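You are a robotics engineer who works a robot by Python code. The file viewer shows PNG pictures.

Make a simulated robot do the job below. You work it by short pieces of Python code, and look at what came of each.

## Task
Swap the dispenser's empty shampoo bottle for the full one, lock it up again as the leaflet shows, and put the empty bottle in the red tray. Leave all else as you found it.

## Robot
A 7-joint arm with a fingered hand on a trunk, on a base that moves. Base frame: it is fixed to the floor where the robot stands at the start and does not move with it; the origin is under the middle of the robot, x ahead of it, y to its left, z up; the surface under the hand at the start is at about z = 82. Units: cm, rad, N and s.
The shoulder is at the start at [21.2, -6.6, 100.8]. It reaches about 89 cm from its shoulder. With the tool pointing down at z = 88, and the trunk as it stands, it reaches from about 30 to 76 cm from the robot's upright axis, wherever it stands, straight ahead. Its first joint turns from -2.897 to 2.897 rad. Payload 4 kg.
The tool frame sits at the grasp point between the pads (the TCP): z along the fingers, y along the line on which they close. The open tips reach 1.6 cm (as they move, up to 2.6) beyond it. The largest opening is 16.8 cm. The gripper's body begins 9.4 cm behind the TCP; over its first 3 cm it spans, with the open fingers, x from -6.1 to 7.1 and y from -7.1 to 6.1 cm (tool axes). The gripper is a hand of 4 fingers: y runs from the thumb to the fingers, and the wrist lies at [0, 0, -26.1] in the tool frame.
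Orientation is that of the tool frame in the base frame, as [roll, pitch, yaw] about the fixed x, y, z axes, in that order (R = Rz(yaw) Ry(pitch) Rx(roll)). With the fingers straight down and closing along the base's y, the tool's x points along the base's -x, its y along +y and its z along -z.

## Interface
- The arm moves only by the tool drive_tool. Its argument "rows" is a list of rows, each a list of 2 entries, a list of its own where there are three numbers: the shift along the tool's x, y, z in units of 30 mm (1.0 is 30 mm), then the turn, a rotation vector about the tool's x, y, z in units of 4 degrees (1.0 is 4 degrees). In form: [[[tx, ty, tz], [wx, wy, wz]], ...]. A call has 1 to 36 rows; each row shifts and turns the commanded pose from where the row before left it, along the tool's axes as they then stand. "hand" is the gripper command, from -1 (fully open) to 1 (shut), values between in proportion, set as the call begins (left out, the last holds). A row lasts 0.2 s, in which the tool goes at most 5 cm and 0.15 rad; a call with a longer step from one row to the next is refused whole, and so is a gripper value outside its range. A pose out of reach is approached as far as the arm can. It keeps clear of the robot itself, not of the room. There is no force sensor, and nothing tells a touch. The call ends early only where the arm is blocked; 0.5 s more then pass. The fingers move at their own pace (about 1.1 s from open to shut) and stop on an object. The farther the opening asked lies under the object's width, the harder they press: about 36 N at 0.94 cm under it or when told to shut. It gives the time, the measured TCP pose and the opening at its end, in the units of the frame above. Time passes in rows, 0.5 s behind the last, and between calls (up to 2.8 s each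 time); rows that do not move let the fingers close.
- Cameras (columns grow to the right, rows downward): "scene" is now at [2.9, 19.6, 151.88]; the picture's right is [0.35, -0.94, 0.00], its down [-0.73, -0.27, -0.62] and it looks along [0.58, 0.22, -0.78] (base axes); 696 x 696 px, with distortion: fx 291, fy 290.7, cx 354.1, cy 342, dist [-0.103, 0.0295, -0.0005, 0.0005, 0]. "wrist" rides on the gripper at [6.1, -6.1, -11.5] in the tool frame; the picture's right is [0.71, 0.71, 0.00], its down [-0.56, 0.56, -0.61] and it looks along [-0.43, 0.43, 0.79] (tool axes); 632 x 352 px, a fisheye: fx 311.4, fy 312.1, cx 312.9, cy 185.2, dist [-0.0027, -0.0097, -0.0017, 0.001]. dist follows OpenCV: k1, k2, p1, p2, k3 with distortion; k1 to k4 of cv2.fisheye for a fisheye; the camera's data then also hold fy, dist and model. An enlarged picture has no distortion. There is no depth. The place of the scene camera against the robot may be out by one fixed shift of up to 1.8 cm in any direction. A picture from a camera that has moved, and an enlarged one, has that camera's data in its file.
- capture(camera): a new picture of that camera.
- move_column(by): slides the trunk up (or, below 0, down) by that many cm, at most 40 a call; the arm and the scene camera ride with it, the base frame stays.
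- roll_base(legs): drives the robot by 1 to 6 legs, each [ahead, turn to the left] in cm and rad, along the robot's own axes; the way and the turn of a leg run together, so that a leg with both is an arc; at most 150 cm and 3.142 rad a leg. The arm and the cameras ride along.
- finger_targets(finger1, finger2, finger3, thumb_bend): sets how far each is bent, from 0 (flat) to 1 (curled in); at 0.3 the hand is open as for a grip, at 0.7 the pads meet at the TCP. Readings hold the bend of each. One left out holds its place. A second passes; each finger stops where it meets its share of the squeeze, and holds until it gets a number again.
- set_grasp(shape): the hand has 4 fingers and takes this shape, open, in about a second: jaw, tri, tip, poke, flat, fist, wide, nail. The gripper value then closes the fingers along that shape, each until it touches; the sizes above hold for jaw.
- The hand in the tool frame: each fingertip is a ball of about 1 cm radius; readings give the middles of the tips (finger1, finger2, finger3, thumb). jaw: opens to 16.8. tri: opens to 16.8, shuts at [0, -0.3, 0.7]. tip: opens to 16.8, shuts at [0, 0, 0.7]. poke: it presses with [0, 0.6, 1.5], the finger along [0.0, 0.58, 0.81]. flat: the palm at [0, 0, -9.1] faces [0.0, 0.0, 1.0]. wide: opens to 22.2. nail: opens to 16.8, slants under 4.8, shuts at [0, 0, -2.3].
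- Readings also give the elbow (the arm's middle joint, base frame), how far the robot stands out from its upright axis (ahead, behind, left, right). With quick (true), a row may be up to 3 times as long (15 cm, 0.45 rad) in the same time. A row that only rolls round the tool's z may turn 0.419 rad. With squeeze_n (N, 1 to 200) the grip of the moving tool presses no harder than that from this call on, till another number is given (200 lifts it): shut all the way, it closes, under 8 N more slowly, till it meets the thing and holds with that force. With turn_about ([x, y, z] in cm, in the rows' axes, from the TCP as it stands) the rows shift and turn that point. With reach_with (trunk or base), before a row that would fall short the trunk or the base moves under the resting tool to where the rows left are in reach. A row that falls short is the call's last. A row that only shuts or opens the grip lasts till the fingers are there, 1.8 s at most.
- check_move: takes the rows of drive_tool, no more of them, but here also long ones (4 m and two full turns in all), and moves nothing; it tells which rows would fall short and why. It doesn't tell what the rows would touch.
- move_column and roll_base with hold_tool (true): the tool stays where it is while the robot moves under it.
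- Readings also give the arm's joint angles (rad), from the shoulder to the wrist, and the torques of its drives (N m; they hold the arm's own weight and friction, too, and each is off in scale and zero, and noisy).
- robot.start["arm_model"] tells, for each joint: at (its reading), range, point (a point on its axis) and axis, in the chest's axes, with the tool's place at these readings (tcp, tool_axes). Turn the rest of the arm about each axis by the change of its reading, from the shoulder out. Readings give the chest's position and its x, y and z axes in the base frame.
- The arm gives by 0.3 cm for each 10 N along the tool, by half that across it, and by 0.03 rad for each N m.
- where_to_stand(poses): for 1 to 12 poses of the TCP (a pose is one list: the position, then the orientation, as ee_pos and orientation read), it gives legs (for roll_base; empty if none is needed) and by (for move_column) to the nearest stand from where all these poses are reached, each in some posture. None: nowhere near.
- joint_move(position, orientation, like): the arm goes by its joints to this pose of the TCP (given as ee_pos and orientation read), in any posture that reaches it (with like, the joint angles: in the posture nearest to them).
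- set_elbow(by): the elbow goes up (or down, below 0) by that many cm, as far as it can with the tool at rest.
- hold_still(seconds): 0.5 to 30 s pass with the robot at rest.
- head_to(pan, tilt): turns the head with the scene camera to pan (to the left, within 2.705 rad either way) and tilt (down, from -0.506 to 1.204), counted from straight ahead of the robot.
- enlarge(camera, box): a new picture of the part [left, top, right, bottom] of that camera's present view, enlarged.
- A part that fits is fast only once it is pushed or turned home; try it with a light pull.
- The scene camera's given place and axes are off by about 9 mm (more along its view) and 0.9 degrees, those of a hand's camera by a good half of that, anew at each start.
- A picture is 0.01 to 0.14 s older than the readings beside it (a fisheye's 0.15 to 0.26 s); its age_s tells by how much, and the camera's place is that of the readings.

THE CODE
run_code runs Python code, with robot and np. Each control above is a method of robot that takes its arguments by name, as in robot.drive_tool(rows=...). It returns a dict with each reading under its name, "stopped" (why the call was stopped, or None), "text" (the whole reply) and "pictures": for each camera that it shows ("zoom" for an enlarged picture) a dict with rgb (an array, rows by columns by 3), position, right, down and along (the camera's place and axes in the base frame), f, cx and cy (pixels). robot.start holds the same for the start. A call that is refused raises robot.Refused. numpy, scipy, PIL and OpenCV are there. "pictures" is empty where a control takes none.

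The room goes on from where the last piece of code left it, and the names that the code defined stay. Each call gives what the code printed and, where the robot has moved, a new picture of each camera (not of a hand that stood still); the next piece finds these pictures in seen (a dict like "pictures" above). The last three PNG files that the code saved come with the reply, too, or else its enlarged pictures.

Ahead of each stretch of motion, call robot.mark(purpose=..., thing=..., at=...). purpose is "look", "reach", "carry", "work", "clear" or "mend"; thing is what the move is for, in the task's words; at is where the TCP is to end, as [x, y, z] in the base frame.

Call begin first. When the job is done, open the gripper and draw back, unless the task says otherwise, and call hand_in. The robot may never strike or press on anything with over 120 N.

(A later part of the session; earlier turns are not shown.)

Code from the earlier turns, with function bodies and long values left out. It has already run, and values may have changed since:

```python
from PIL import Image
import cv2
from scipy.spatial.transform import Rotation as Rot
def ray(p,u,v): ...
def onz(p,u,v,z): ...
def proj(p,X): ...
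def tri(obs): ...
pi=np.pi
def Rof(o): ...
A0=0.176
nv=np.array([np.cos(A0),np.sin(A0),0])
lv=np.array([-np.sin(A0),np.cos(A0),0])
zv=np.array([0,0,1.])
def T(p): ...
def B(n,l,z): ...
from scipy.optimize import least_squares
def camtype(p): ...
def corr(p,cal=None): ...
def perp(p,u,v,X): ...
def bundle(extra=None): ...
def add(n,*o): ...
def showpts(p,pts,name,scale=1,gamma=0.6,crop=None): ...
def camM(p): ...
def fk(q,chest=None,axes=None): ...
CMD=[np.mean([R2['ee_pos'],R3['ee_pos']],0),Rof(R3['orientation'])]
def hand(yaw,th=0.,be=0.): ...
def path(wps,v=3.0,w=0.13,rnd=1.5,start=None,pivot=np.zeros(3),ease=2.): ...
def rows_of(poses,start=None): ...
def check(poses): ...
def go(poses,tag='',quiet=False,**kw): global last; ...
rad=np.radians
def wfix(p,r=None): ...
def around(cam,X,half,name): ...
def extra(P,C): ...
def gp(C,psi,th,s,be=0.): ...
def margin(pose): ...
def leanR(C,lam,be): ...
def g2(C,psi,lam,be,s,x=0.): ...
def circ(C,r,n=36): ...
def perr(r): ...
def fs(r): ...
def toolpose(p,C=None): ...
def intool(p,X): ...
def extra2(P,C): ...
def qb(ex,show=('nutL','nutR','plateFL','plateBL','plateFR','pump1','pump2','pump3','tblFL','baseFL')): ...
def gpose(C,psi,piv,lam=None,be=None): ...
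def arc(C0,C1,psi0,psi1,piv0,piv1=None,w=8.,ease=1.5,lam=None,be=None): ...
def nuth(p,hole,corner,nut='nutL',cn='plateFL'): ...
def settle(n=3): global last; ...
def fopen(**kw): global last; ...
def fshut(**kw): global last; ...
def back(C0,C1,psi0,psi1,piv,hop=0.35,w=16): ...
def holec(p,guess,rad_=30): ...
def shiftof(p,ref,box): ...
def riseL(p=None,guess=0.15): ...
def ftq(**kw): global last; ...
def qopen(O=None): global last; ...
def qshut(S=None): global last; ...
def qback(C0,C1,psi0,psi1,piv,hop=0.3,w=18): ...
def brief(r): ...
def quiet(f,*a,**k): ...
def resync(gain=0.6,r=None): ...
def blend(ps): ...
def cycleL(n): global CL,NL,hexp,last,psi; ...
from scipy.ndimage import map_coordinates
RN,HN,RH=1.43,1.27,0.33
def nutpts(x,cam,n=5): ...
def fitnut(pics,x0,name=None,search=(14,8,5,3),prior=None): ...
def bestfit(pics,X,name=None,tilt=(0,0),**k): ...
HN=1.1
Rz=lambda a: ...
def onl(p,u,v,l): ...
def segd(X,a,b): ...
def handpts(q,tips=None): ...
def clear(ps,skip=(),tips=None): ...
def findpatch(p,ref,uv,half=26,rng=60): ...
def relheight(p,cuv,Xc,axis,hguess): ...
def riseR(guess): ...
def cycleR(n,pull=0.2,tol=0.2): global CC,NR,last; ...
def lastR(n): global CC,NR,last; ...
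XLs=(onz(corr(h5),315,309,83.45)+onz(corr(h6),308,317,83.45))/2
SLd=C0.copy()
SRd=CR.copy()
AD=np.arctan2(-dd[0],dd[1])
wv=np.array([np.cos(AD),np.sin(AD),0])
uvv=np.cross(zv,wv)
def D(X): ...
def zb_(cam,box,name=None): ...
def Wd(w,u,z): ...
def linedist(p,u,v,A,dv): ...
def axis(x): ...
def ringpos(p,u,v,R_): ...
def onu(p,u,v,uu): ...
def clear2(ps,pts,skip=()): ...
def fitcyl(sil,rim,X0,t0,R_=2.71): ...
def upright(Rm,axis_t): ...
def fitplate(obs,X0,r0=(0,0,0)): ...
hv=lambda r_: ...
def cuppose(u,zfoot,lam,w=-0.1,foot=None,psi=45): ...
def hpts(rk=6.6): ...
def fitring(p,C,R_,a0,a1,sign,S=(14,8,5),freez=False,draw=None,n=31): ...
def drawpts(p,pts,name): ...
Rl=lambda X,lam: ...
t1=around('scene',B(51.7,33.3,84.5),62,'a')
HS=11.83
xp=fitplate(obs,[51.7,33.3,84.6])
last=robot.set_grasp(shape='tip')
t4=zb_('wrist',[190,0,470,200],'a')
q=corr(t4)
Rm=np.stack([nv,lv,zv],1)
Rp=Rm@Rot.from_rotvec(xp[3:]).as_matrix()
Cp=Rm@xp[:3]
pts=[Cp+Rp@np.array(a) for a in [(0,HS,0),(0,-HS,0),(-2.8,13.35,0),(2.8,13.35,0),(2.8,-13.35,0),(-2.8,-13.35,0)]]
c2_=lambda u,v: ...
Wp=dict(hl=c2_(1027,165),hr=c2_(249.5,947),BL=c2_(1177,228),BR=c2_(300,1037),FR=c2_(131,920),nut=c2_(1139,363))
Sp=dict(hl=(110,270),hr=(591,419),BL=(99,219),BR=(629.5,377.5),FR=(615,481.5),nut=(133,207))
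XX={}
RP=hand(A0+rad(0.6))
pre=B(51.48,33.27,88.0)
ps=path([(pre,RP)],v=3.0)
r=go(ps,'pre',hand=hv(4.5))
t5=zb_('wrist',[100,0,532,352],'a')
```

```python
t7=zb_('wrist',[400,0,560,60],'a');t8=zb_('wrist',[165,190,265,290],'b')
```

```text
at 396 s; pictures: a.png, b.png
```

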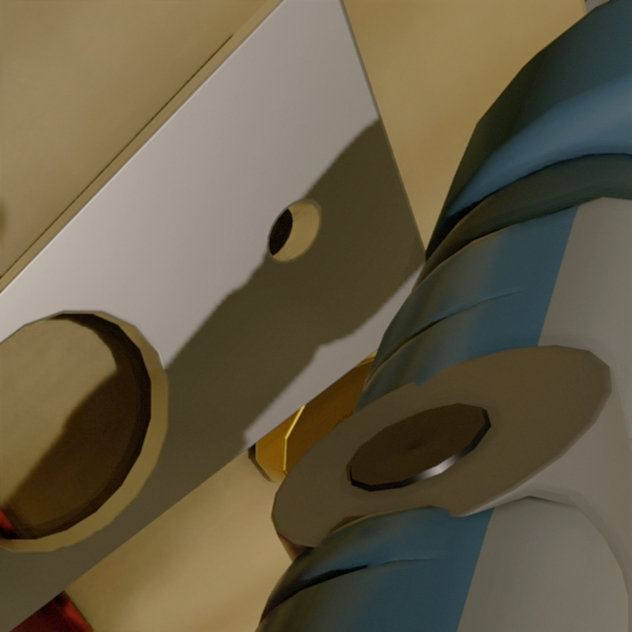

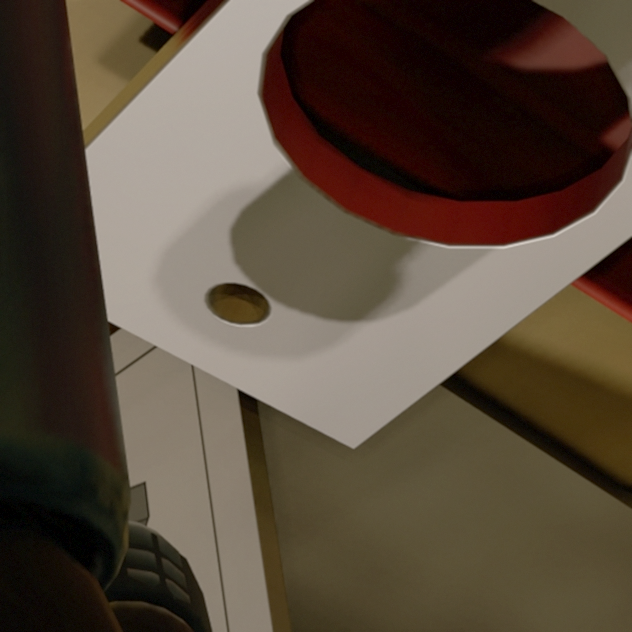

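```python
obs=[(t7,295,230.5,(0,HS,0)),(t8,238.5,304,(0,-HS,0)),(t8,354,448,(2.8,-13.35,0)),(t7,423,262,(2.8,13.35,0)),(t5,307,282,(0,0,0))]
xp=fitplate(obs[:4],[51.5,33.3,84.9])
def platemodel():
    L=[]
    for u0,R_ in ((0,2.16),(7.2,2.16),(-7.2,2.16),(HS,0.375),(-HS,0.375)):
        for a in np.linspace(0,2*pi,28 if R_>1 else 12,endpoint=False): L.append(([R_*np.cos(a),u0+R_*np.sin(a),0],[np.cos(a),np.sin(a),0],u0,R_))
    for u in np.linspace(-13,13,40):
        for s in (1,-1): L.append(([s*2.8,u,0],[s,0,0],None,0))
    for w in np.linspace(-2.5,2.5,10):
        for s in (1,-1): L.append(([w,s*13.35,0],[0,s,0],None,0))
    return L
PM=platemodel();PMp=np.array([a[0] for a in PM]);PMn=np.array([a[1] for a in PM],float)
Bm=np.stack([nv,lv,zv],1)
def plateW(x,pl): return Bm@x[:3]+np.array(pl)@(Bm@Rot.from_rotvec(x[3:6]).as_matrix()).T
def edgeplate(pics,x0,S=(6,4,3),name=None,free=False):
    x=np.array(list(x0[:6])+[0,0,0.]);isr=np.array([a[3]>1 for a in PM]);uc=np.array([0 if a[2] is None else a[2] for a in PM])
    def mod(x): return PMp+PMn*(isr*x[6])[:,None]+np.outer(isr*np.sign(uc)*x[7],[0,1,0])+PMn*((np.array([a[3] for a in PM])==0)*x[8])[:,None]
    for s_ in S:
        data=[]
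        for p in pics:
            q=corr(p);im=cv2.GaussianBlur((p['rgb']/255.)**0.6,(0,0),1.0);H,W=im.shape[:2]
            M=mod(x);uv=proj(q,plateW(x,M));tn=np.cross(PMn,[0,0,1]);tv=proj(q,plateW(x,M+0.01*tn))-uv;tv/=np.linalg.norm(tv,axis=1)[:,None];nr=tv[:,::-1]*[1,-1]
            s=np.arange(-s_-1,s_+1.01,0.25);keep=[];tg=[];fr=(plateW(x,M)-q['position'])@q['along']
            for i in range(len(M)):
                if fr[i]<3 or not(8<uv[i,0]<W-8 and 8<uv[i,1]<H-8): continue
                g=uv[i]+s[:,None]*nr[i];c=np.stack([map_coordinates(im[...,k],[g[:,1],g[:,0]],order=1) for k in range(3)],1)
                d=np.linalg.norm(c[8:]-c[:-8],axis=1);j=np.argmax(d)
                if d[j]>0.03 and 0<j<len(d)-1 and not (c[:,2]>c[:,0]*1.0).any(): keep.append(i);tg.append(uv[i]+s[j+4]*nr[i])
            data.append((q,keep,nr[keep],np.array(tg),fr[keep]/q['f']))
        f=lambda y:np.concatenate([np.sum((proj(q,plateW(y,mod(y)[k]))-tg)*nr,1)*sc for q,k,nr,tg,sc in data]+[y[6:]*(0.05 if free else 30)])
        so=least_squares(f,x,loss='cauchy',f_scale=0.02);x=so.x
    print('plate',x[:3].round(2),'rot',np.degrees(x[3:6]).round(2),'dims',x[6:].round(3),'n',[len(d[1]) for d in data],'med',np.median(np.abs(so.fun)).round(3))
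    if name:
        o=[]
        for p,(q,k,nr,tg,sc) in zip(pics,data):
            im=(255*(p['rgb']/255.)**0.6).astype(np.uint8).copy()
            for u,v in proj(q,plateW(x,mod(x)[k])): cv2.circle(im,(int(round(u)),int(round(v))),1,(0,255,0),-1)
            o.append(cv2.resize(im,(632,632)))
        Image.fromarray(np.hstack(o)).save(name+'.png')
    return x
xq=edgeplate([t5,t7,t8],xp,name='a',free=True)
xq2=edgeplate([t4],xq,S=(10,6,4,3),free=True)
o_,Rt_=toolpose(t5);print(T(o_),T(last['ee_pos']),intool(t5,Bm@xq[:3]))
```

```text
centre [51.38 33.96 84.87] rot(n,l,z) [-4.   7.4 -0.6] res 0.26
 low corners [array([54.15, 47.18, 82.83]), array([53.98, 20.55, 84.72]), array([48.6 , 47.27, 83.55]), array([48.43, 20.64, 85.43])]
plate [51.4  33.33 85.06] rot [-0.16 -0.47  0.44] dims [-0.027  0.054 -0.009] n [188, 46, 36] med 0.012
plate [51.44 33.33 85.02] rot [-0.55 -0.25  0.42] dims [-0.013  0.028 -0.001] n [191] med 0.007
[51.524 33.208 88.037] [51.584 33.221 88.07 ] [ 0.127 -0.128  2.981]
at 396 s; pictures: a.png
```

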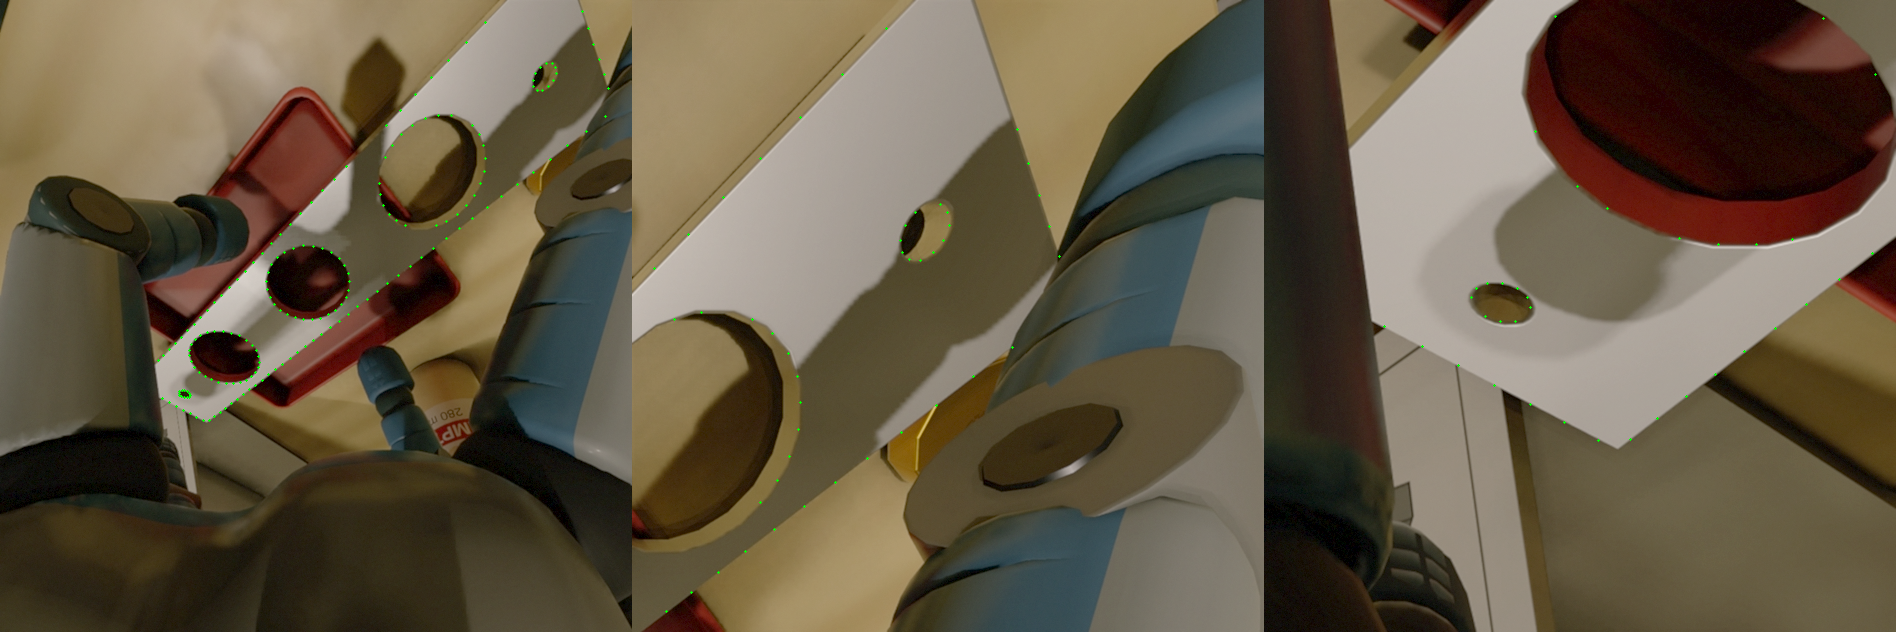

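```python
resync(0.5)
e=np.array(last['ee_pos'])-CMD[0]
tg=np.array(last['ee_pos'])+lv*0.09-nv*0.08-zv*2.56-e*[1,1,0.5]
robot.mark(purpose='reach',thing='top plate of the dispenser',at=[round(float(x),1) for x in tg])
r=go(path([(tg,CMD[1].copy())],v=1.0,ease=1.5),'down')
t9=zb_('wrist',[100,0,532,352]);x9=edgeplate([t9],xq,S=(8,5,3));print(intool(t9,Bm@x9[:3]))
last=robot.finger_targets(finger1=0,finger3=0,finger2=0.595,thumb_bend=0.595);fs(last)
last=robot.hold_still(seconds=0.5);fs(last);print(last['gripper_width'])
u1=zb_('wrist',[100,0,532,352],'a');x9=edgeplate([u1],x9,S=(8,5,3));print(intool(u1,Bm@x9[:3]))
u2=around('scene',B(51.7,33.3,86),62,'b')
```

```text
down t 397.1 stop None T [51.49 33.29 85.34] err [ 0.04 -0.05 -0.15] rot [-0.1 -0.1 -0. ] q [-0.044, -0.712, 0.255, 2.402, 0.003, 0.485, 0.745] tq [0.55, -0.12, -6.35, -3.16, -0.04, -0.06, -0.03] tips [[12.4, 0.0, -1.29], [-0.05, 4.57, 0.58], [-12.46, -0.02, -1.34], [-0.01, -4.57, 0.57]] chest z 110.6
plate [51.46 33.4  85.11] rot [-0.06  0.15  0.42] dims [-0.035  0.    -0.   ] n [176] med 0.012
[0.092 0.043 0.292]
398.3 [0.0, 0.57, 0.01, 0.59] [[12.61, -0.03, -1.51], [-0.03, 3.62, 0.78], [-12.62, 0.02, -1.51], [-0.03, -3.34, 0.71]] (array([ 0.07, -0.05, -0.13]), array([-0.1, -0.2, -0. ])) [0.14, -0.05, -5.95, -2.64, -0.17, 0.1, 0.02]
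398.8 [0.0, 0.57, 0.01, 0.59] [[12.61, -0.03, -1.51], [-0.03, 3.62, 0.78], [-12.62, 0.02, -1.51], [0.04, -3.32, 0.69]] (array([ 0.05, -0.05, -0.12]), array([-0.1, -0.2, -0. ])) [0.34, -0.01, -6.19, -2.97, -0.06, 0.14, -0.02]
11.71
plate [51.46 33.39 85.22] rot [-0.19  0.71  0.45] dims [-0.035  0.    -0.   ] n [170] med 0.011
[0.151 0.001 0.214]
b [348, 329, 472, 453] predicted at [340.9 343.1] f 1583.6
at 399 s; pictures: scene, wrist, a.png, b.png
```

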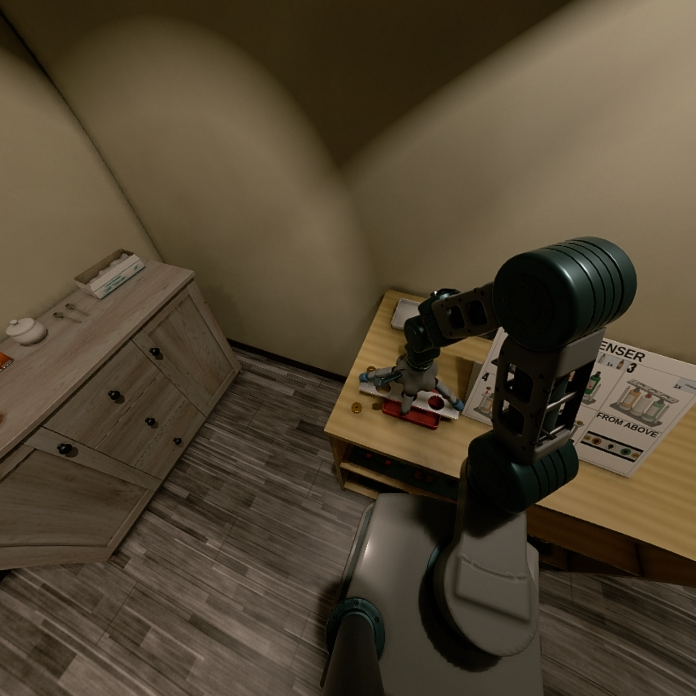

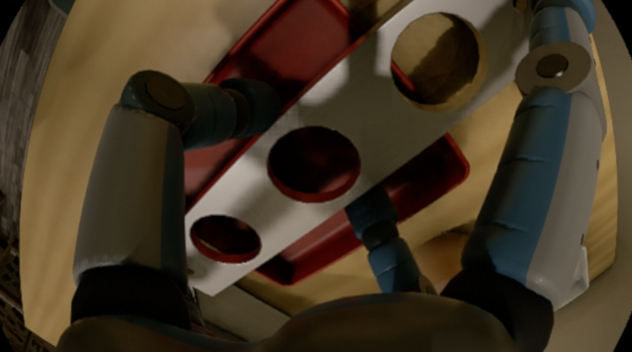

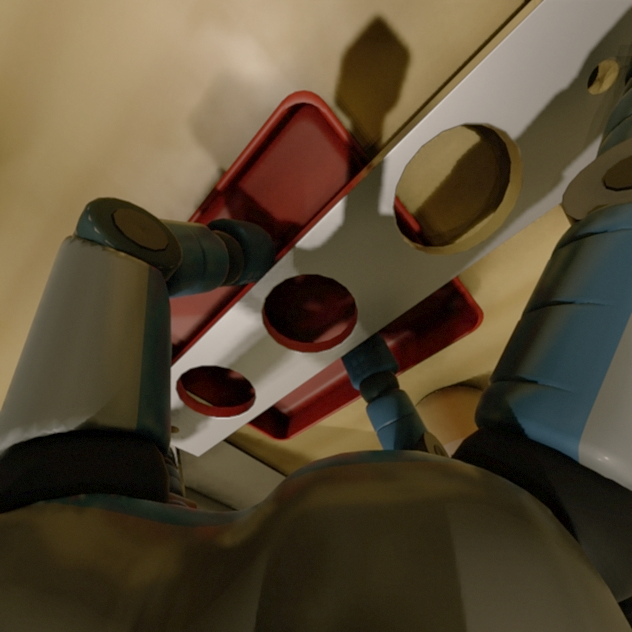

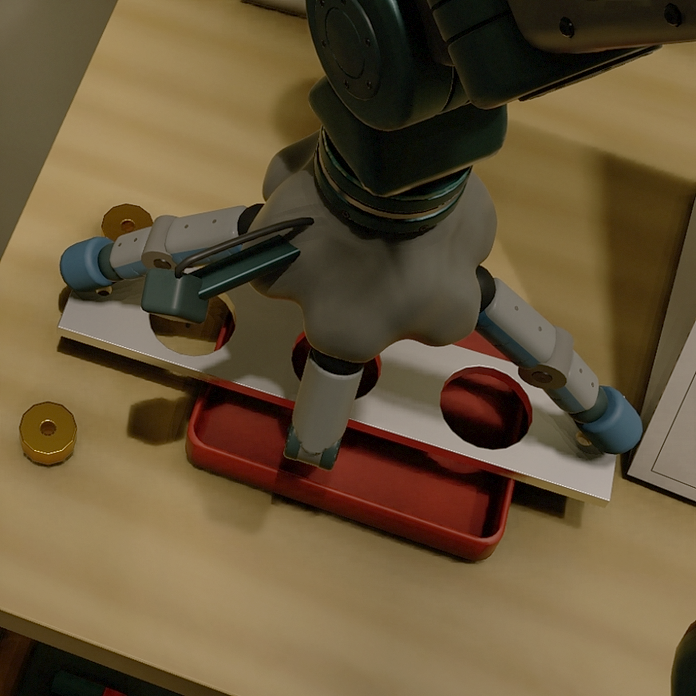

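```python
resync(0.6)
g=CMD[0]+zv*4.5+lv*0.8
robot.mark(purpose='carry',thing='top plate of the dispenser',at=[round(float(x),1) for x in Wd(0,0,96.9)])
r=go(path([(CMD[0]+zv*1.5,CMD[1],0.9),(g,CMD[1],1.5)],rnd=1.0,ease=1.5),'lift')
def plate_guess(p,Xt,Rt):
    o,Rh=toolpose(p);return np.concatenate([T(o+Rh@Xt),Rot.from_matrix(Bm.T@Rh@Rt).as_rotvec()])
def plate_intool(p,x):
    o,Rh=toolpose(p);return Rh.T@(Bm@x[:3]-o),Rh.T@Bm@Rot.from_rotvec(x[3:6]).as_matrix()
PXT,PRT=plate_intool(u1,x9)
u3=zb_('wrist',[100,0,532,352],'a');x3=edgeplate([u3],plate_guess(u3,PXT,PRT),S=(12,8,5,3),name='a');print(intool(u3,Bm@x3[:3]))
u4=around('scene',g,62,'b')
```

```text
lift t 400.5 stop None T [51.19 34.11 89.85] err [-0.29  0.01 -0.07] rot [-0.  0. -0.] q [-0.061, -0.712, 0.113, 2.365, 0.003, 0.663, 0.761] tq [0.26, 0.01, -6.27, -4.65, -0.07, 0.16, -0.03] tips [[12.61, -0.03, -1.51], [0.0, 3.71, 0.89], [-12.62, 0.02, -1.51], [0.04, -3.3, 0.59]] chest z 110.6
plate [51.37 34.26 89.57] rot [0.93 2.28 0.42] dims [-0.  0.  0.] n [169] med 0.014
[0.136 0.064 0.291]
b [347, 321, 471, 445] predicted at [341.3 345. ] f 1588.2
at 400 s; pictures: scene, wrist, a.png, b.png
```

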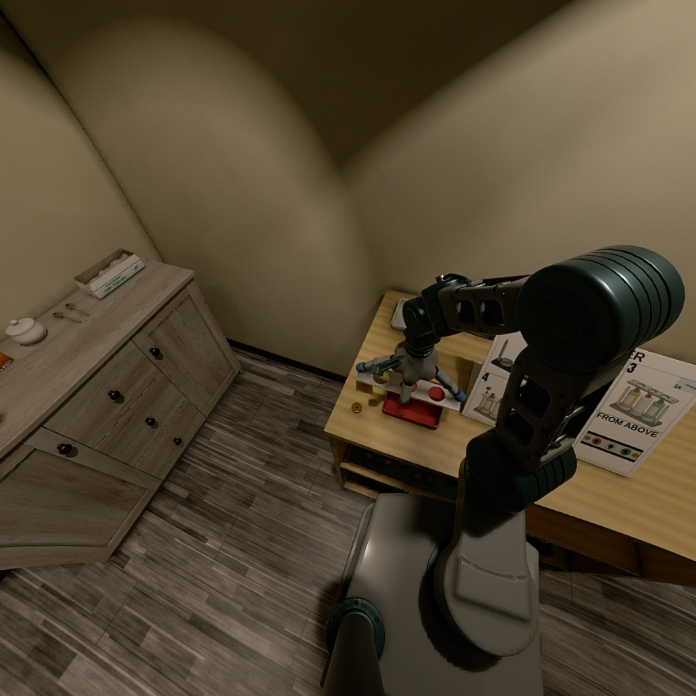

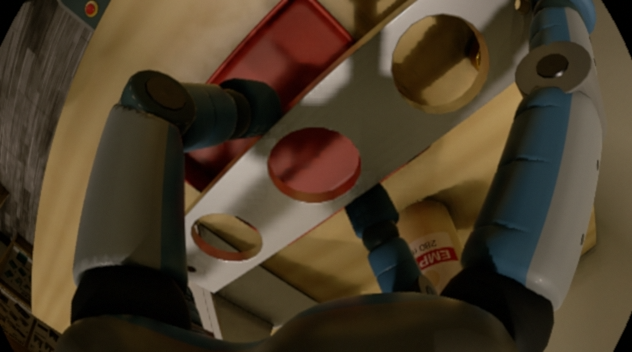

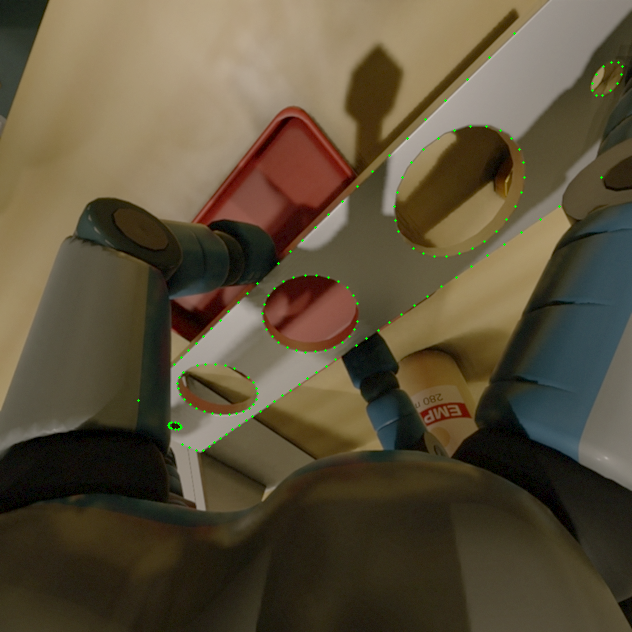

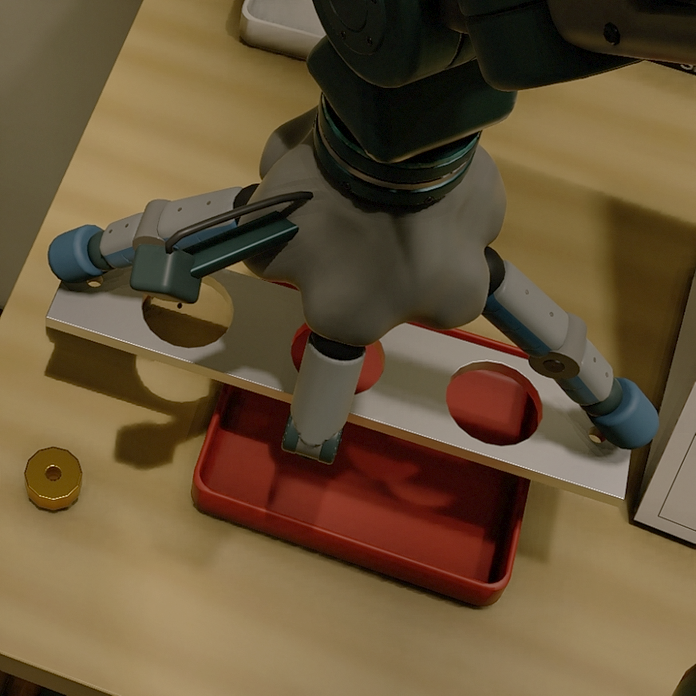

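```python
PXT,PRT=plate_intool(u3,x3);print(PXT,np.degrees(Rot.from_matrix(PRT).as_rotvec()))
RD=np.stack([wv,uvv,zv],1)
def platepose(w,u,ztop,roll=0.,yaw=0.,pitch=0.):
    "hand pose for the plate's top centre; roll>0: back edge up; pitch>0: left end up"
    Rp=RD@Rot.from_rotvec(rad([pitch,-roll,yaw])).as_matrix();Rh=Rp@PRT.T;return (Wd(w,u,ztop)-Rh@PXT,Rh)
pH=platepose(-0.4,-0.1,101.3,roll=1.6)
print(margin(pH),margin(platepose(-0.1,-0.1,96.6)),margin(platepose(-0.1,-0.1,96.6,roll=-1)),margin(platepose(-0.4,-0.1,99)))
wps=[(B(52,36,100),CMD[1]),(B(58,36.5,103),CMD[1]),(B(73,35,103),hand(A0-rad(2),rad(1))),(B(78.8,27,103),hand(AD,rad(1))),(B(79,11.5,103),hand(AD,rad(2))),(pH[0]+zv*0.7-wv*1.5,pH[1],2.2),(pH[0],pH[1],1.2)]
ps=path(wps,v=3.4,rnd=1.3)
PP=[(PXT+PRT@np.array([w,u,-0.375]),0.45) for w in (-2.5,0,2.5) for u in np.linspace(-13.1,13.1,12)]
HP=[(t+[0,0,0.1],1.3) for t in np.array(last['fingertips'])]+[(np.array(a,float),1.4) for a in ([9.3,0,-4.8],[-9.3,0,-4.8],[0,6.8,-3.8],[0,-6.8,-3.8])]+[(np.array([7,-7,-12.5]),3.),(np.array([0,0,-26.]),7.5),(np.array([0,0,-16.]),7.3)]
print(len(ps),[round(float(margin(p)),1) for p in ps]);clear2(ps,PP);clear2(ps,HP);check(ps)
```

```text
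[0.136 0.064 0.291] [-125.554 -125.696   -1.519]
1.5557077389595548 1.8136909139135753 1.3497422737221854 1.5018963193603696
23 [30.3, 29.6, 28.6, 26.9, 24.3, 21.3, 18.4, 15.6, 12.8, 10.1, 7.9, 6.6, 5.5, 5.0, 5.3, 5.7, 5.9, 5.8, 5.0, 3.7, 2.6, 1.8, 1.6]
{'leaf': (7.1, 9), 'leafL': (2.6, 0), 'p1': (0.7, 22), 'p2': (0.7, 22), 'p3': (0.7, 22), 'post1': (3.2, 22), 'post2': (3.2, 22), 'b1': (4.4, 22), 'b3': (4.3, 22), 'leafback': (3.7, 10), 'cond': (7.2, 7), 'condp': (3.7, 7), 'b2': (4.3, 22), 'wall': 5.7}
{'leaf': (4.2, 16), 'leafL': (3.9, 7), 'p1': (2.0, 16), 'p2': (0.4, 19), 'p3': (4.5, 22), 'post1': (4.1, 22), 'post2': (4.6, 22), 'b1': (5.1, 16), 'b3': (6.8, 22), 'leafback': (3.5, 16), 'cond': (4.6, 0), 'condp': (3.4, 9), 'b2': (4.0, 22), 'wall': 1.8}
23 every row is in reach
fingertips at the last pose, as now bent (base frame): [[80.3, 36.6, 102.8], [85.4, 24.4, 100.9], [82.7, 11.5, 103.2], [78.4, 23.7, 100.7]]
at 400 s; pictures: scene, wrist
```

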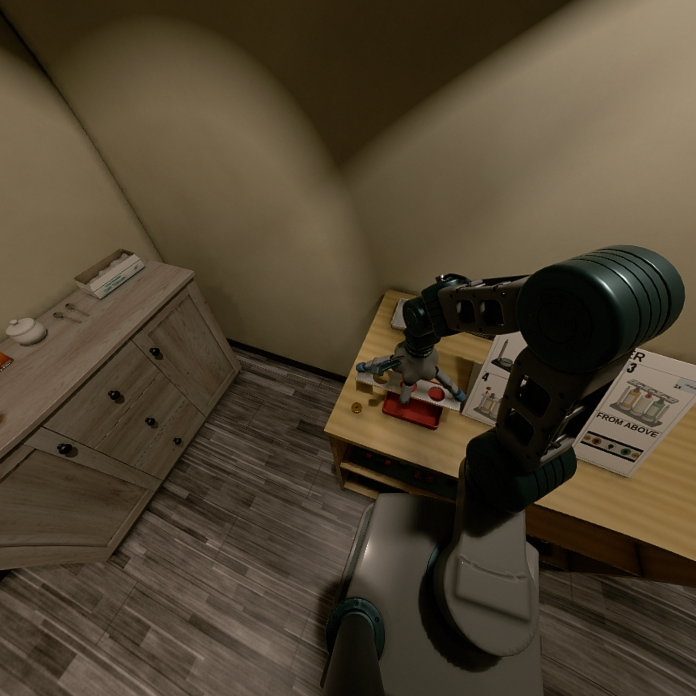

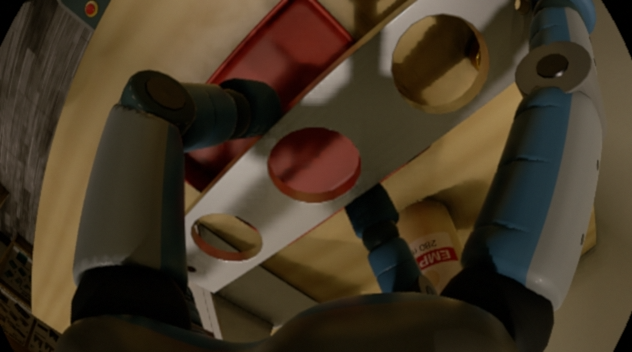

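```python
pH=platepose(-0.4,-0.1,101.2,roll=1.0)
wps=[(B(52,36,100),CMD[1]),(B(58,36.5,103),CMD[1]),(B(73,35,103),hand(A0-rad(2),rad(1))),(B(78.8,27,103.3),hand(AD,rad(1))),(B(79,11.5,103.4),hand(AD,rad(2))),(pH[0]+zv*1.3-wv*1.2,pH[1],2.2),(pH[0],pH[1],1.0)]
ps=path(wps,v=3.4,rnd=1.2)
print(len(ps),[round(float(margin(p)),1) for p in ps][-6:]);clear2(ps,HP)
robot.mark(purpose='carry',thing='top plate of the dispenser',at=[round(float(x),1) for x in pH[0]])
r=go(ps,'carry')
v1=zb_('wrist',[100,0,532,352],'a');x1_=edgeplate([v1],plate_guess(v1,PXT,PRT),S=(10,6,4,3));print(intool(v1,Bm@x1_[:3]),D(Bm@x1_[:3]))
v2=around('scene',Wd(0,9,96),40,'b')
```

```text
23 [5.4, 4.1, 2.7, 1.8, 1.4, 1.3]
{'leaf': (4.1, 15), 'leafL': (3.8, 7), 'p1': (2.4, 15), 'p2': (0.9, 19), 'p3': (4.4, 22), 'post1': (4.0, 22), 'post2': (4.5, 22), 'b1': (5.6, 15), 'b3': (6.7, 22), 'leafback': (3.6, 15), 'cond': (4.6, 0), 'condp': (3.5, 9), 'b2': (4.0, 22), 'wall': 1.8}
carry t 405.5 stop None T [ 84.58   9.54 101.29] err [-0.09  0.14 -0.2 ] rot [-0.1 -0.1 -0.1] q [0.089, -0.073, 0.894, 0.693, 0.279, 1.494, -0.211] tq [0.26, 0.29, -13.24, -6.21, 0.13, -0.2, -0.01] tips [[12.61, -0.03, -1.51], [0.0, 3.71, 0.89], [-12.62, 0.02, -1.51], [0.04, -3.3, 0.59]] chest z 110.59
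plate [ 84.63   9.65 100.99] rot [ 1.12 -0.96 -4.62] dims [-0.023  0.    -0.   ] n [162] med 0.01
[0.142 0.056 0.283] [ -0.53    0.019 100.985]
b [449, 253, 529, 333] predicted at [342.7 361.6] f 2335.2
at 405 s; pictures: scene, wrist, a.png, b.png
```

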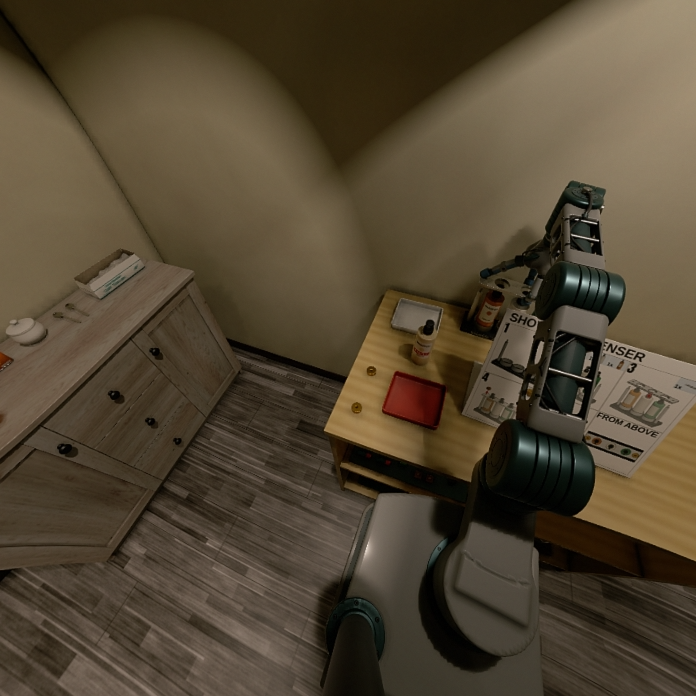

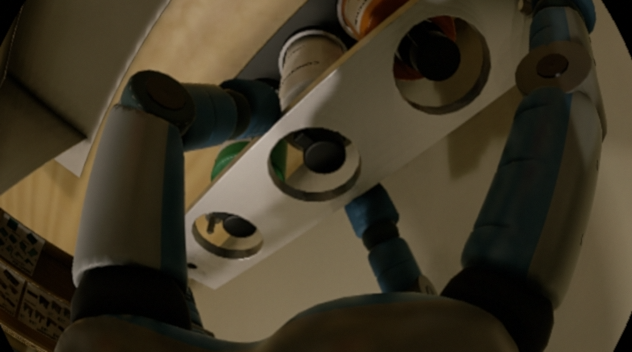

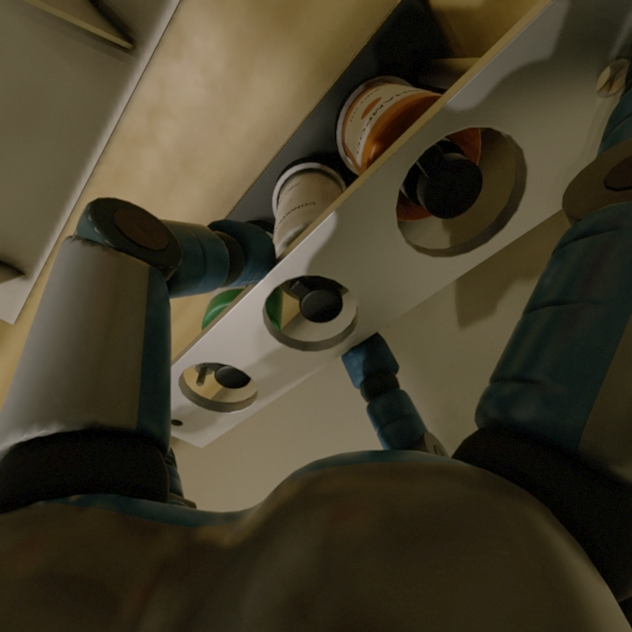

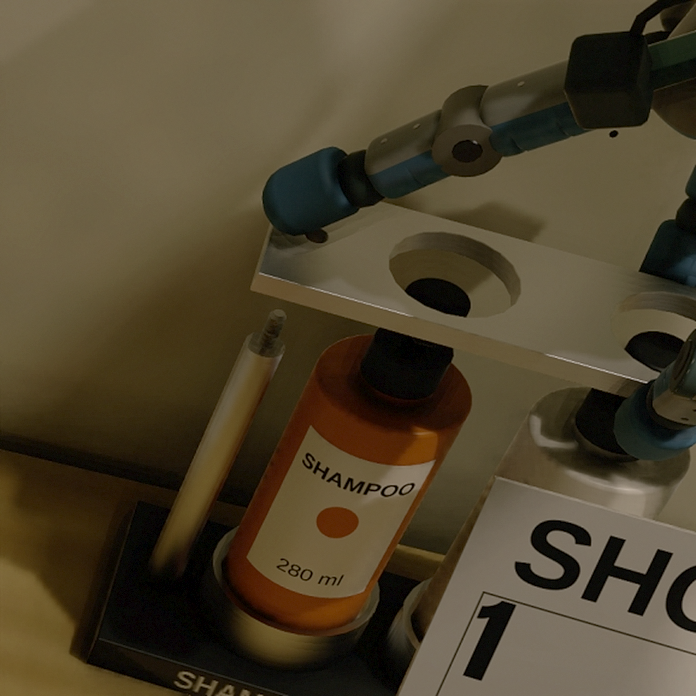

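```python
v3=zb_('wrist',[185,195,275,285],'a');v4=zb_('scene',[468,270,508,310],'b');v5=zb_('wrist',[260,0,460,40],'c')
print(proj(corr(v3),[SRd-zv*0.95,SRd-zv*2.3]),proj(corr(v4),[SLd-zv*0.95,SLd-zv*2.3]))
```

```text
[[189.501 244.962]
 [216.241 161.034]] [[244.776 322.662]
 [222.344 372.999]]
at 405 s; pictures: a.png, b.png, c.png
```

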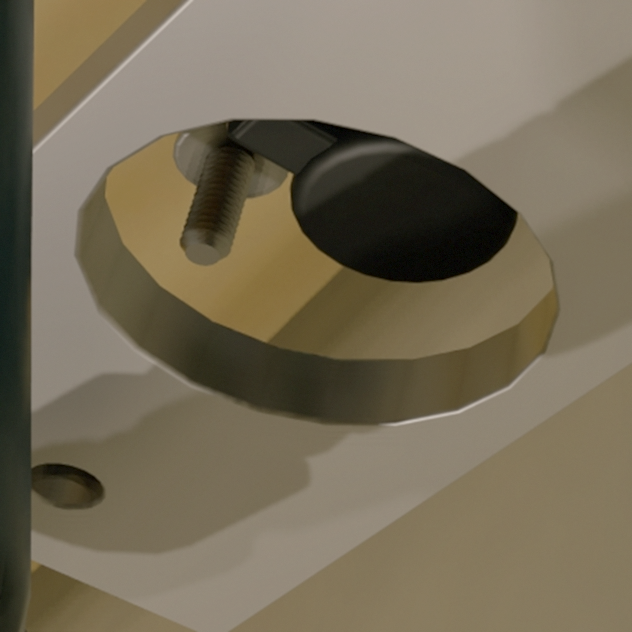

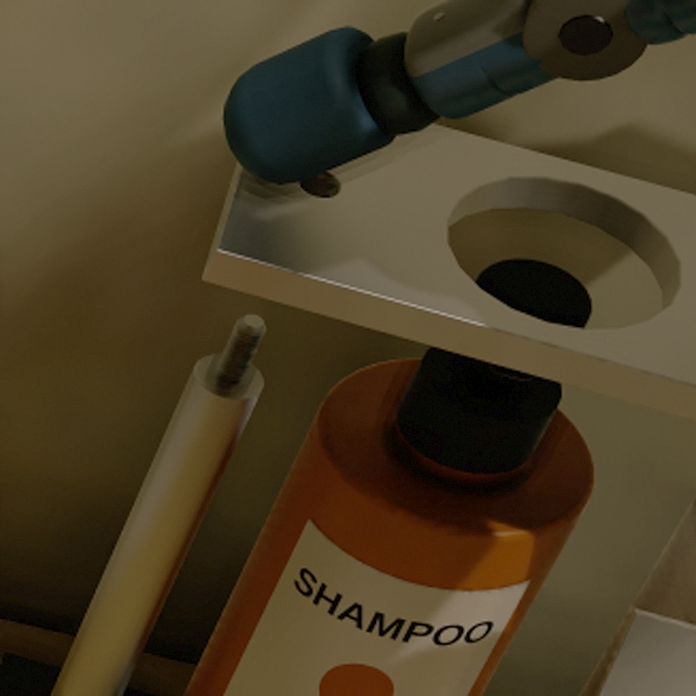

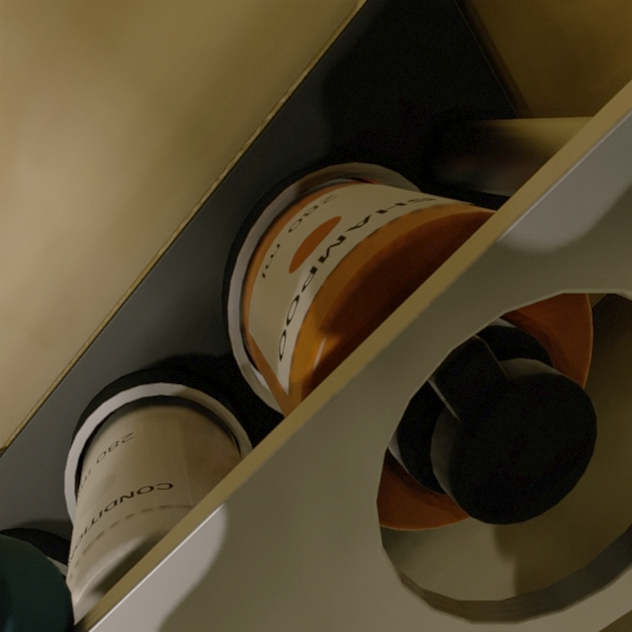

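```python
xq=edgeplate([v1,v3,v5],x1_,S=(5,4,3),name='a')
hL,hR=plateW(xq,[(0,HS,0),(0,-HS,0)]);print('holes',D(hL).round(2),D(hR).round(2))
print('hole R pred px',proj(corr(v3),hR))
for z in (96.9,97.22,97.5): print('stud R',z,D(onz(corr(v3),203,253,z)).round(2),D(onz(corr(v3),231,166,z-1.4)).round(2))
# scene: shift the camera so that the left hole lies on its ray
q=corr(v4);o,d=ray(q,320,185);e=(hL-o)-((hL-o)@d)*d;q['position']=q['position']+e;print('shift',e.round(2),'corner',proj(q,plateW(xq,[(-2.8,13.35,0),(-2.8,13.35,-0.75)])).round(1))
for z in (96.9,97.22,97.5): print('stud L',z,D(onz(q,251,322,z)).round(2),D(onz(q,228,377,z-1.4)).round(2))
dr=[];c1=fitring(v5,Wd(-0.2,7,85.5),3.15,-70,70,1,draw=dr,S=(12,6,4));c2=fitring(v5,Wd(-0.2,-0.2,85.5),3.15,-40,100,1,draw=dr,S=(12,6,4))
c1z=fitring(v5,c1,3.15,-70,70,1,S=(4,),freez=True);c2z=fitring(v5,c2,3.15,-40,100,1,S=(4,),freez=True)
print('base edge',[D(onz(corr(v5),u,v,83.5)).round(2) for u,v in [(2,454),(180,233),(366,4)]])
pp1=fitring(v5,Wd(-0.1,7,99.6),1.2,110,330,-1,draw=dr,S=(16,8,4));pp1z=fitring(v5,pp1,1.2,90,340,-1,S=(4,),freez=True)
drawpts(v5,dr,'b')
```

```text
plate [ 84.64   9.65 100.98] rot [ 1.06 -0.94 -4.64] dims [-0.018  0.     0.   ] n [162, 38, 33] med 0.011
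holes [ -0.5   11.85 101.2 ] [ -0.54 -11.81 100.75]
hole R pred px [[ 60.419 483.914]]
stud R 96.9 [  0.35 -12.22  96.9 ] [  0.34 -12.18  95.5 ]
stud R 97.22 [  0.19 -11.85  97.22] [  0.2  -11.83  95.82]
stud R 97.5 [  0.06 -11.51  97.5 ] [  0.08 -11.53  96.1 ]
shift [0.01 0.21 0.01] corner [[215.7 248.9]
 [202.  278.6]]
stud L 96.9 [ 0.54 11.89 96.9 ] [ 0.44 11.87 95.5 ]
stud L 97.22 [ 0.11 11.93 97.22] [ 0.03 11.91 95.82]
stud L 97.5 [-0.26 11.96 97.5 ] [-0.34 11.94 96.1 ]
ring 3.15 D [-0.12  7.33 85.5 ] n 31 res 0.003
ring 3.15 D [-0.05  0.14 85.5 ] n 31 res 0.006
ring 3.15 D [-0.12  7.33 85.5 ] n 31 res 0.005
ring 3.15 D [-0.06  0.16 85.58] n 31 res 0.006
base edge [array([-4.24, -3.25, 83.5 ]), array([-4.33,  5.25, 83.5 ]), array([-4.37, 11.87, 83.5 ])]
ring 1.2 D [-0.25  7.49 99.6 ] n 24 res 0.014
ring 1.2 D [ 0.36  7.55 98.6 ] n 20 res 0.006
at 405 s; pictures: a.png, b.png
```

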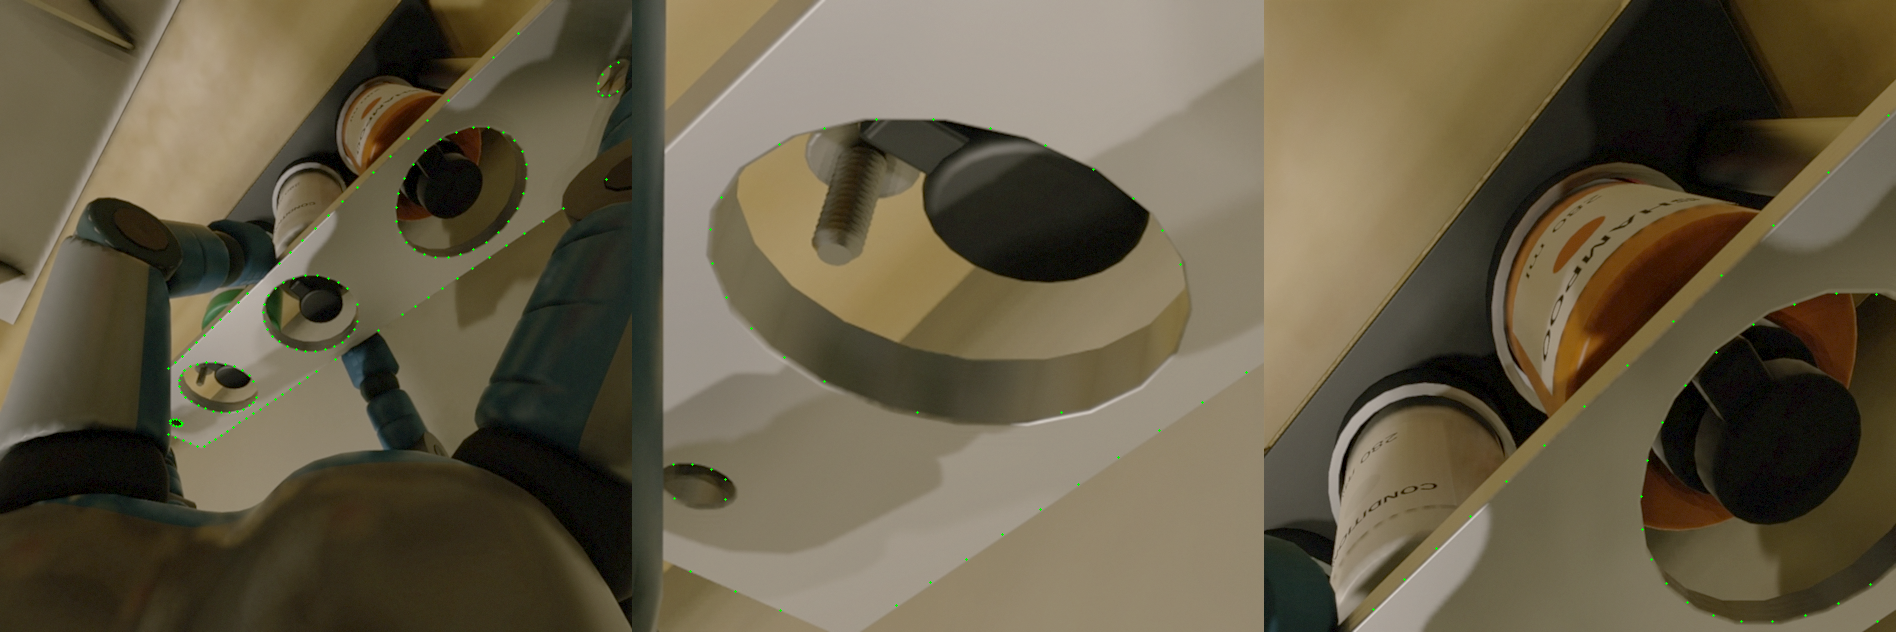

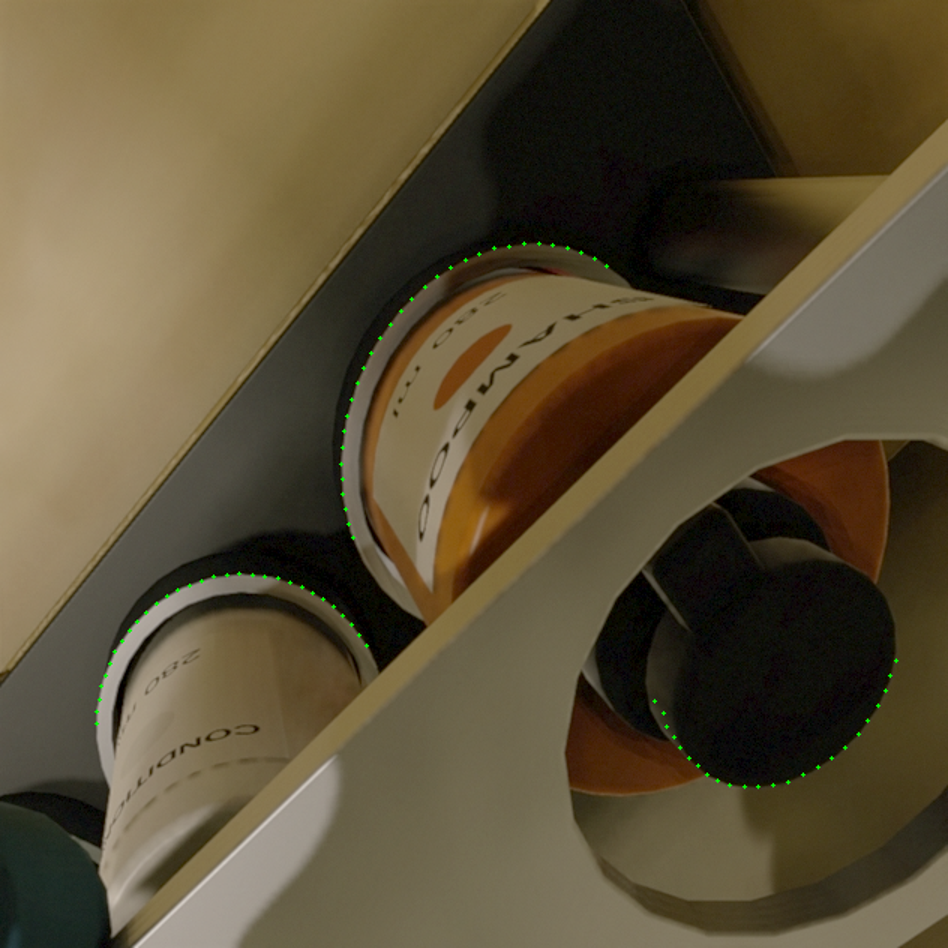

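```python
v6=zb_('wrist',[262,115,367,215],'a')
for z in (99.4,99.7):
    print('spout1',[D(onz(corr(v5),u,v,z)).round(2) for u,v in [(430,379),(477,335)]])
    print('spout3',[D(onz(corr(v3),u,v,z)).round(2) for u,v in [(231,137),(262,121)]])
v7=zb_('scene',[478,272,528,322],'b')
```

```text
spout1 [array([-1.93,  7.  , 99.4 ]), array([-1.94,  7.78, 99.4 ])]
spout3 [array([-1.57, -7.62, 99.4 ]), array([-1.48, -7.23, 99.4 ])]
spout1 [array([-2.05,  6.98, 99.7 ]), array([-2.06,  7.74, 99.7 ])]
spout3 [array([-1.69, -7.3 , 99.7 ]), array([-1.6 , -6.92, 99.7 ])]
at 405 s; pictures: a.png, b.png
```

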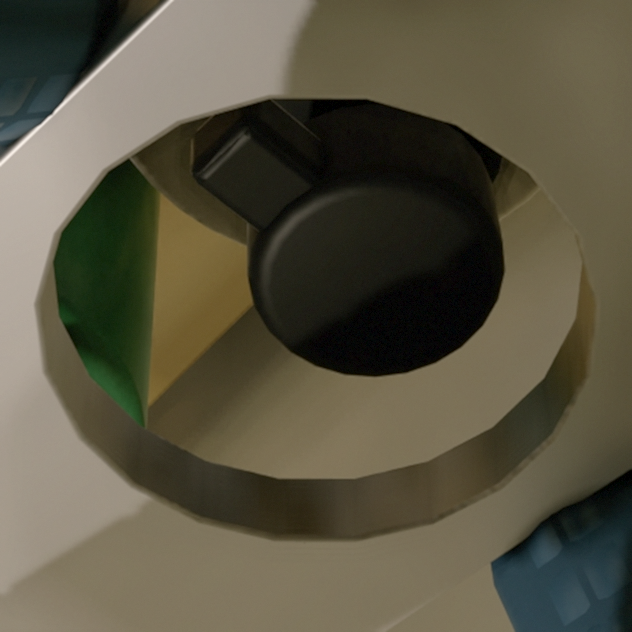

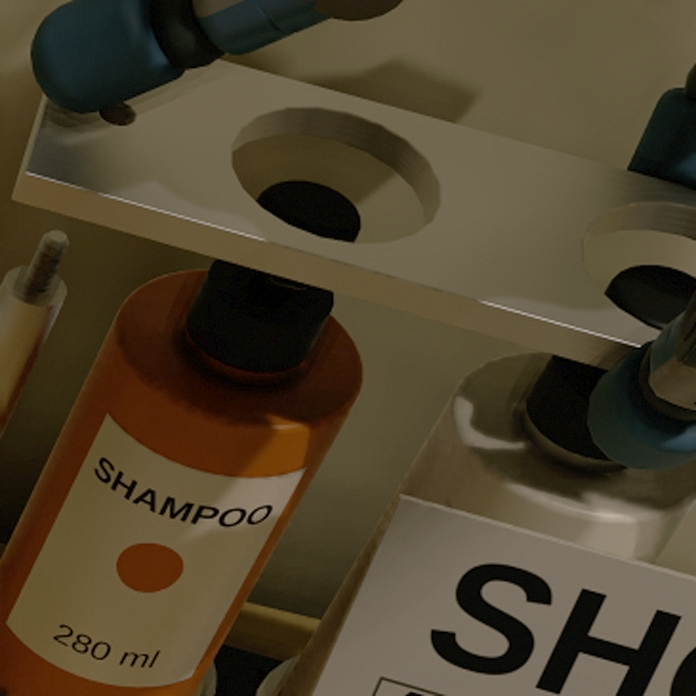

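```python
def relmove(x,Cnew,yaw,pitch=0,roll=0):
    "command that takes the plate from its measured pose x to the new one"
    C=Bm@x[:3];Rp=Bm@Rot.from_rotvec(x[3:6]).as_matrix()
    Rn=RD@Rot.from_rotvec(rad([pitch,-roll,yaw])).as_matrix();dR=Rn@Rp.T
    return (Cnew+dR@(CMD[0]-C),dR@CMD[1])
a=relmove(xq,Wd(-0.38,0.14,100.5),0.53,0.3,0.5);b=relmove(xq,Wd(-0.36,0.14,98.75),0.53,0,0.2);c=relmove(xq,Wd(-0.02,0.14,98.5),0.53,0,0.)
ps=path([(a[0],a[1],0.5),(b[0],b[1],0.7),(c[0],c[1],0.3)],rnd=0.5,ease=1.5,w=0.02)
print(len(ps),[round(float(margin(p)),1) for p in ps])
robot.mark(purpose='carry',thing='top plate of the dispenser',at=[round(float(x),1) for x in c[0]])
r=go(ps,'lower')
PXT,PRT=plate_intool(v1,xq)
v8=zb_('wrist',[100,0,532,352]);v9=zb_('wrist',[185,195,275,285],'a');w1=zb_('scene',[468,270,508,310],'b');w2=zb_('wrist',[260,0,460,40],'c')
x8=edgeplate([v8,v9,w2],plate_guess(v8,PXT,PRT),S=(10,6,4,3));print(intool(v8,Bm@x8[:3]))
hL,hR=plateW(x8,[(0,HS,0),(0,-HS,0)]);print('holes',D(hL).round(2),D(hR).round(2))
```

```text
7 [1.3, 1.2, 1.3, 1.4, 1.4, 1.2, 1.1]
lower t 406.3 stop None T [ 84.51   9.47 101.22] err [-0.67 -0.02  2.2 ] rot [ 1.  -1.  -0.2] q [0.052, -0.028, 0.895, 0.693, 0.283, 1.494, -0.234] tq [0.11, -0.11, -12.98, -6.44, 0.16, 0.0, -0.03] tips [[12.61, -0.03, -1.51], [0.0, 3.71, 0.89], [-12.62, 0.02, -1.51], [0.04, -3.3, 0.59]] chest z 110.4
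plate [ 84.54   9.64 100.87] rot [ 0.99 -0.81 -4.22] dims [-0.018  0.     0.   ] n [159, 38, 31] med 0.012
[0.147 0.064 0.291]
holes [ -0.69  11.83 101.08] [ -0.57 -11.82 100.66]
at 406 s; pictures: scene, wrist, a.png, b.png, c.png
```

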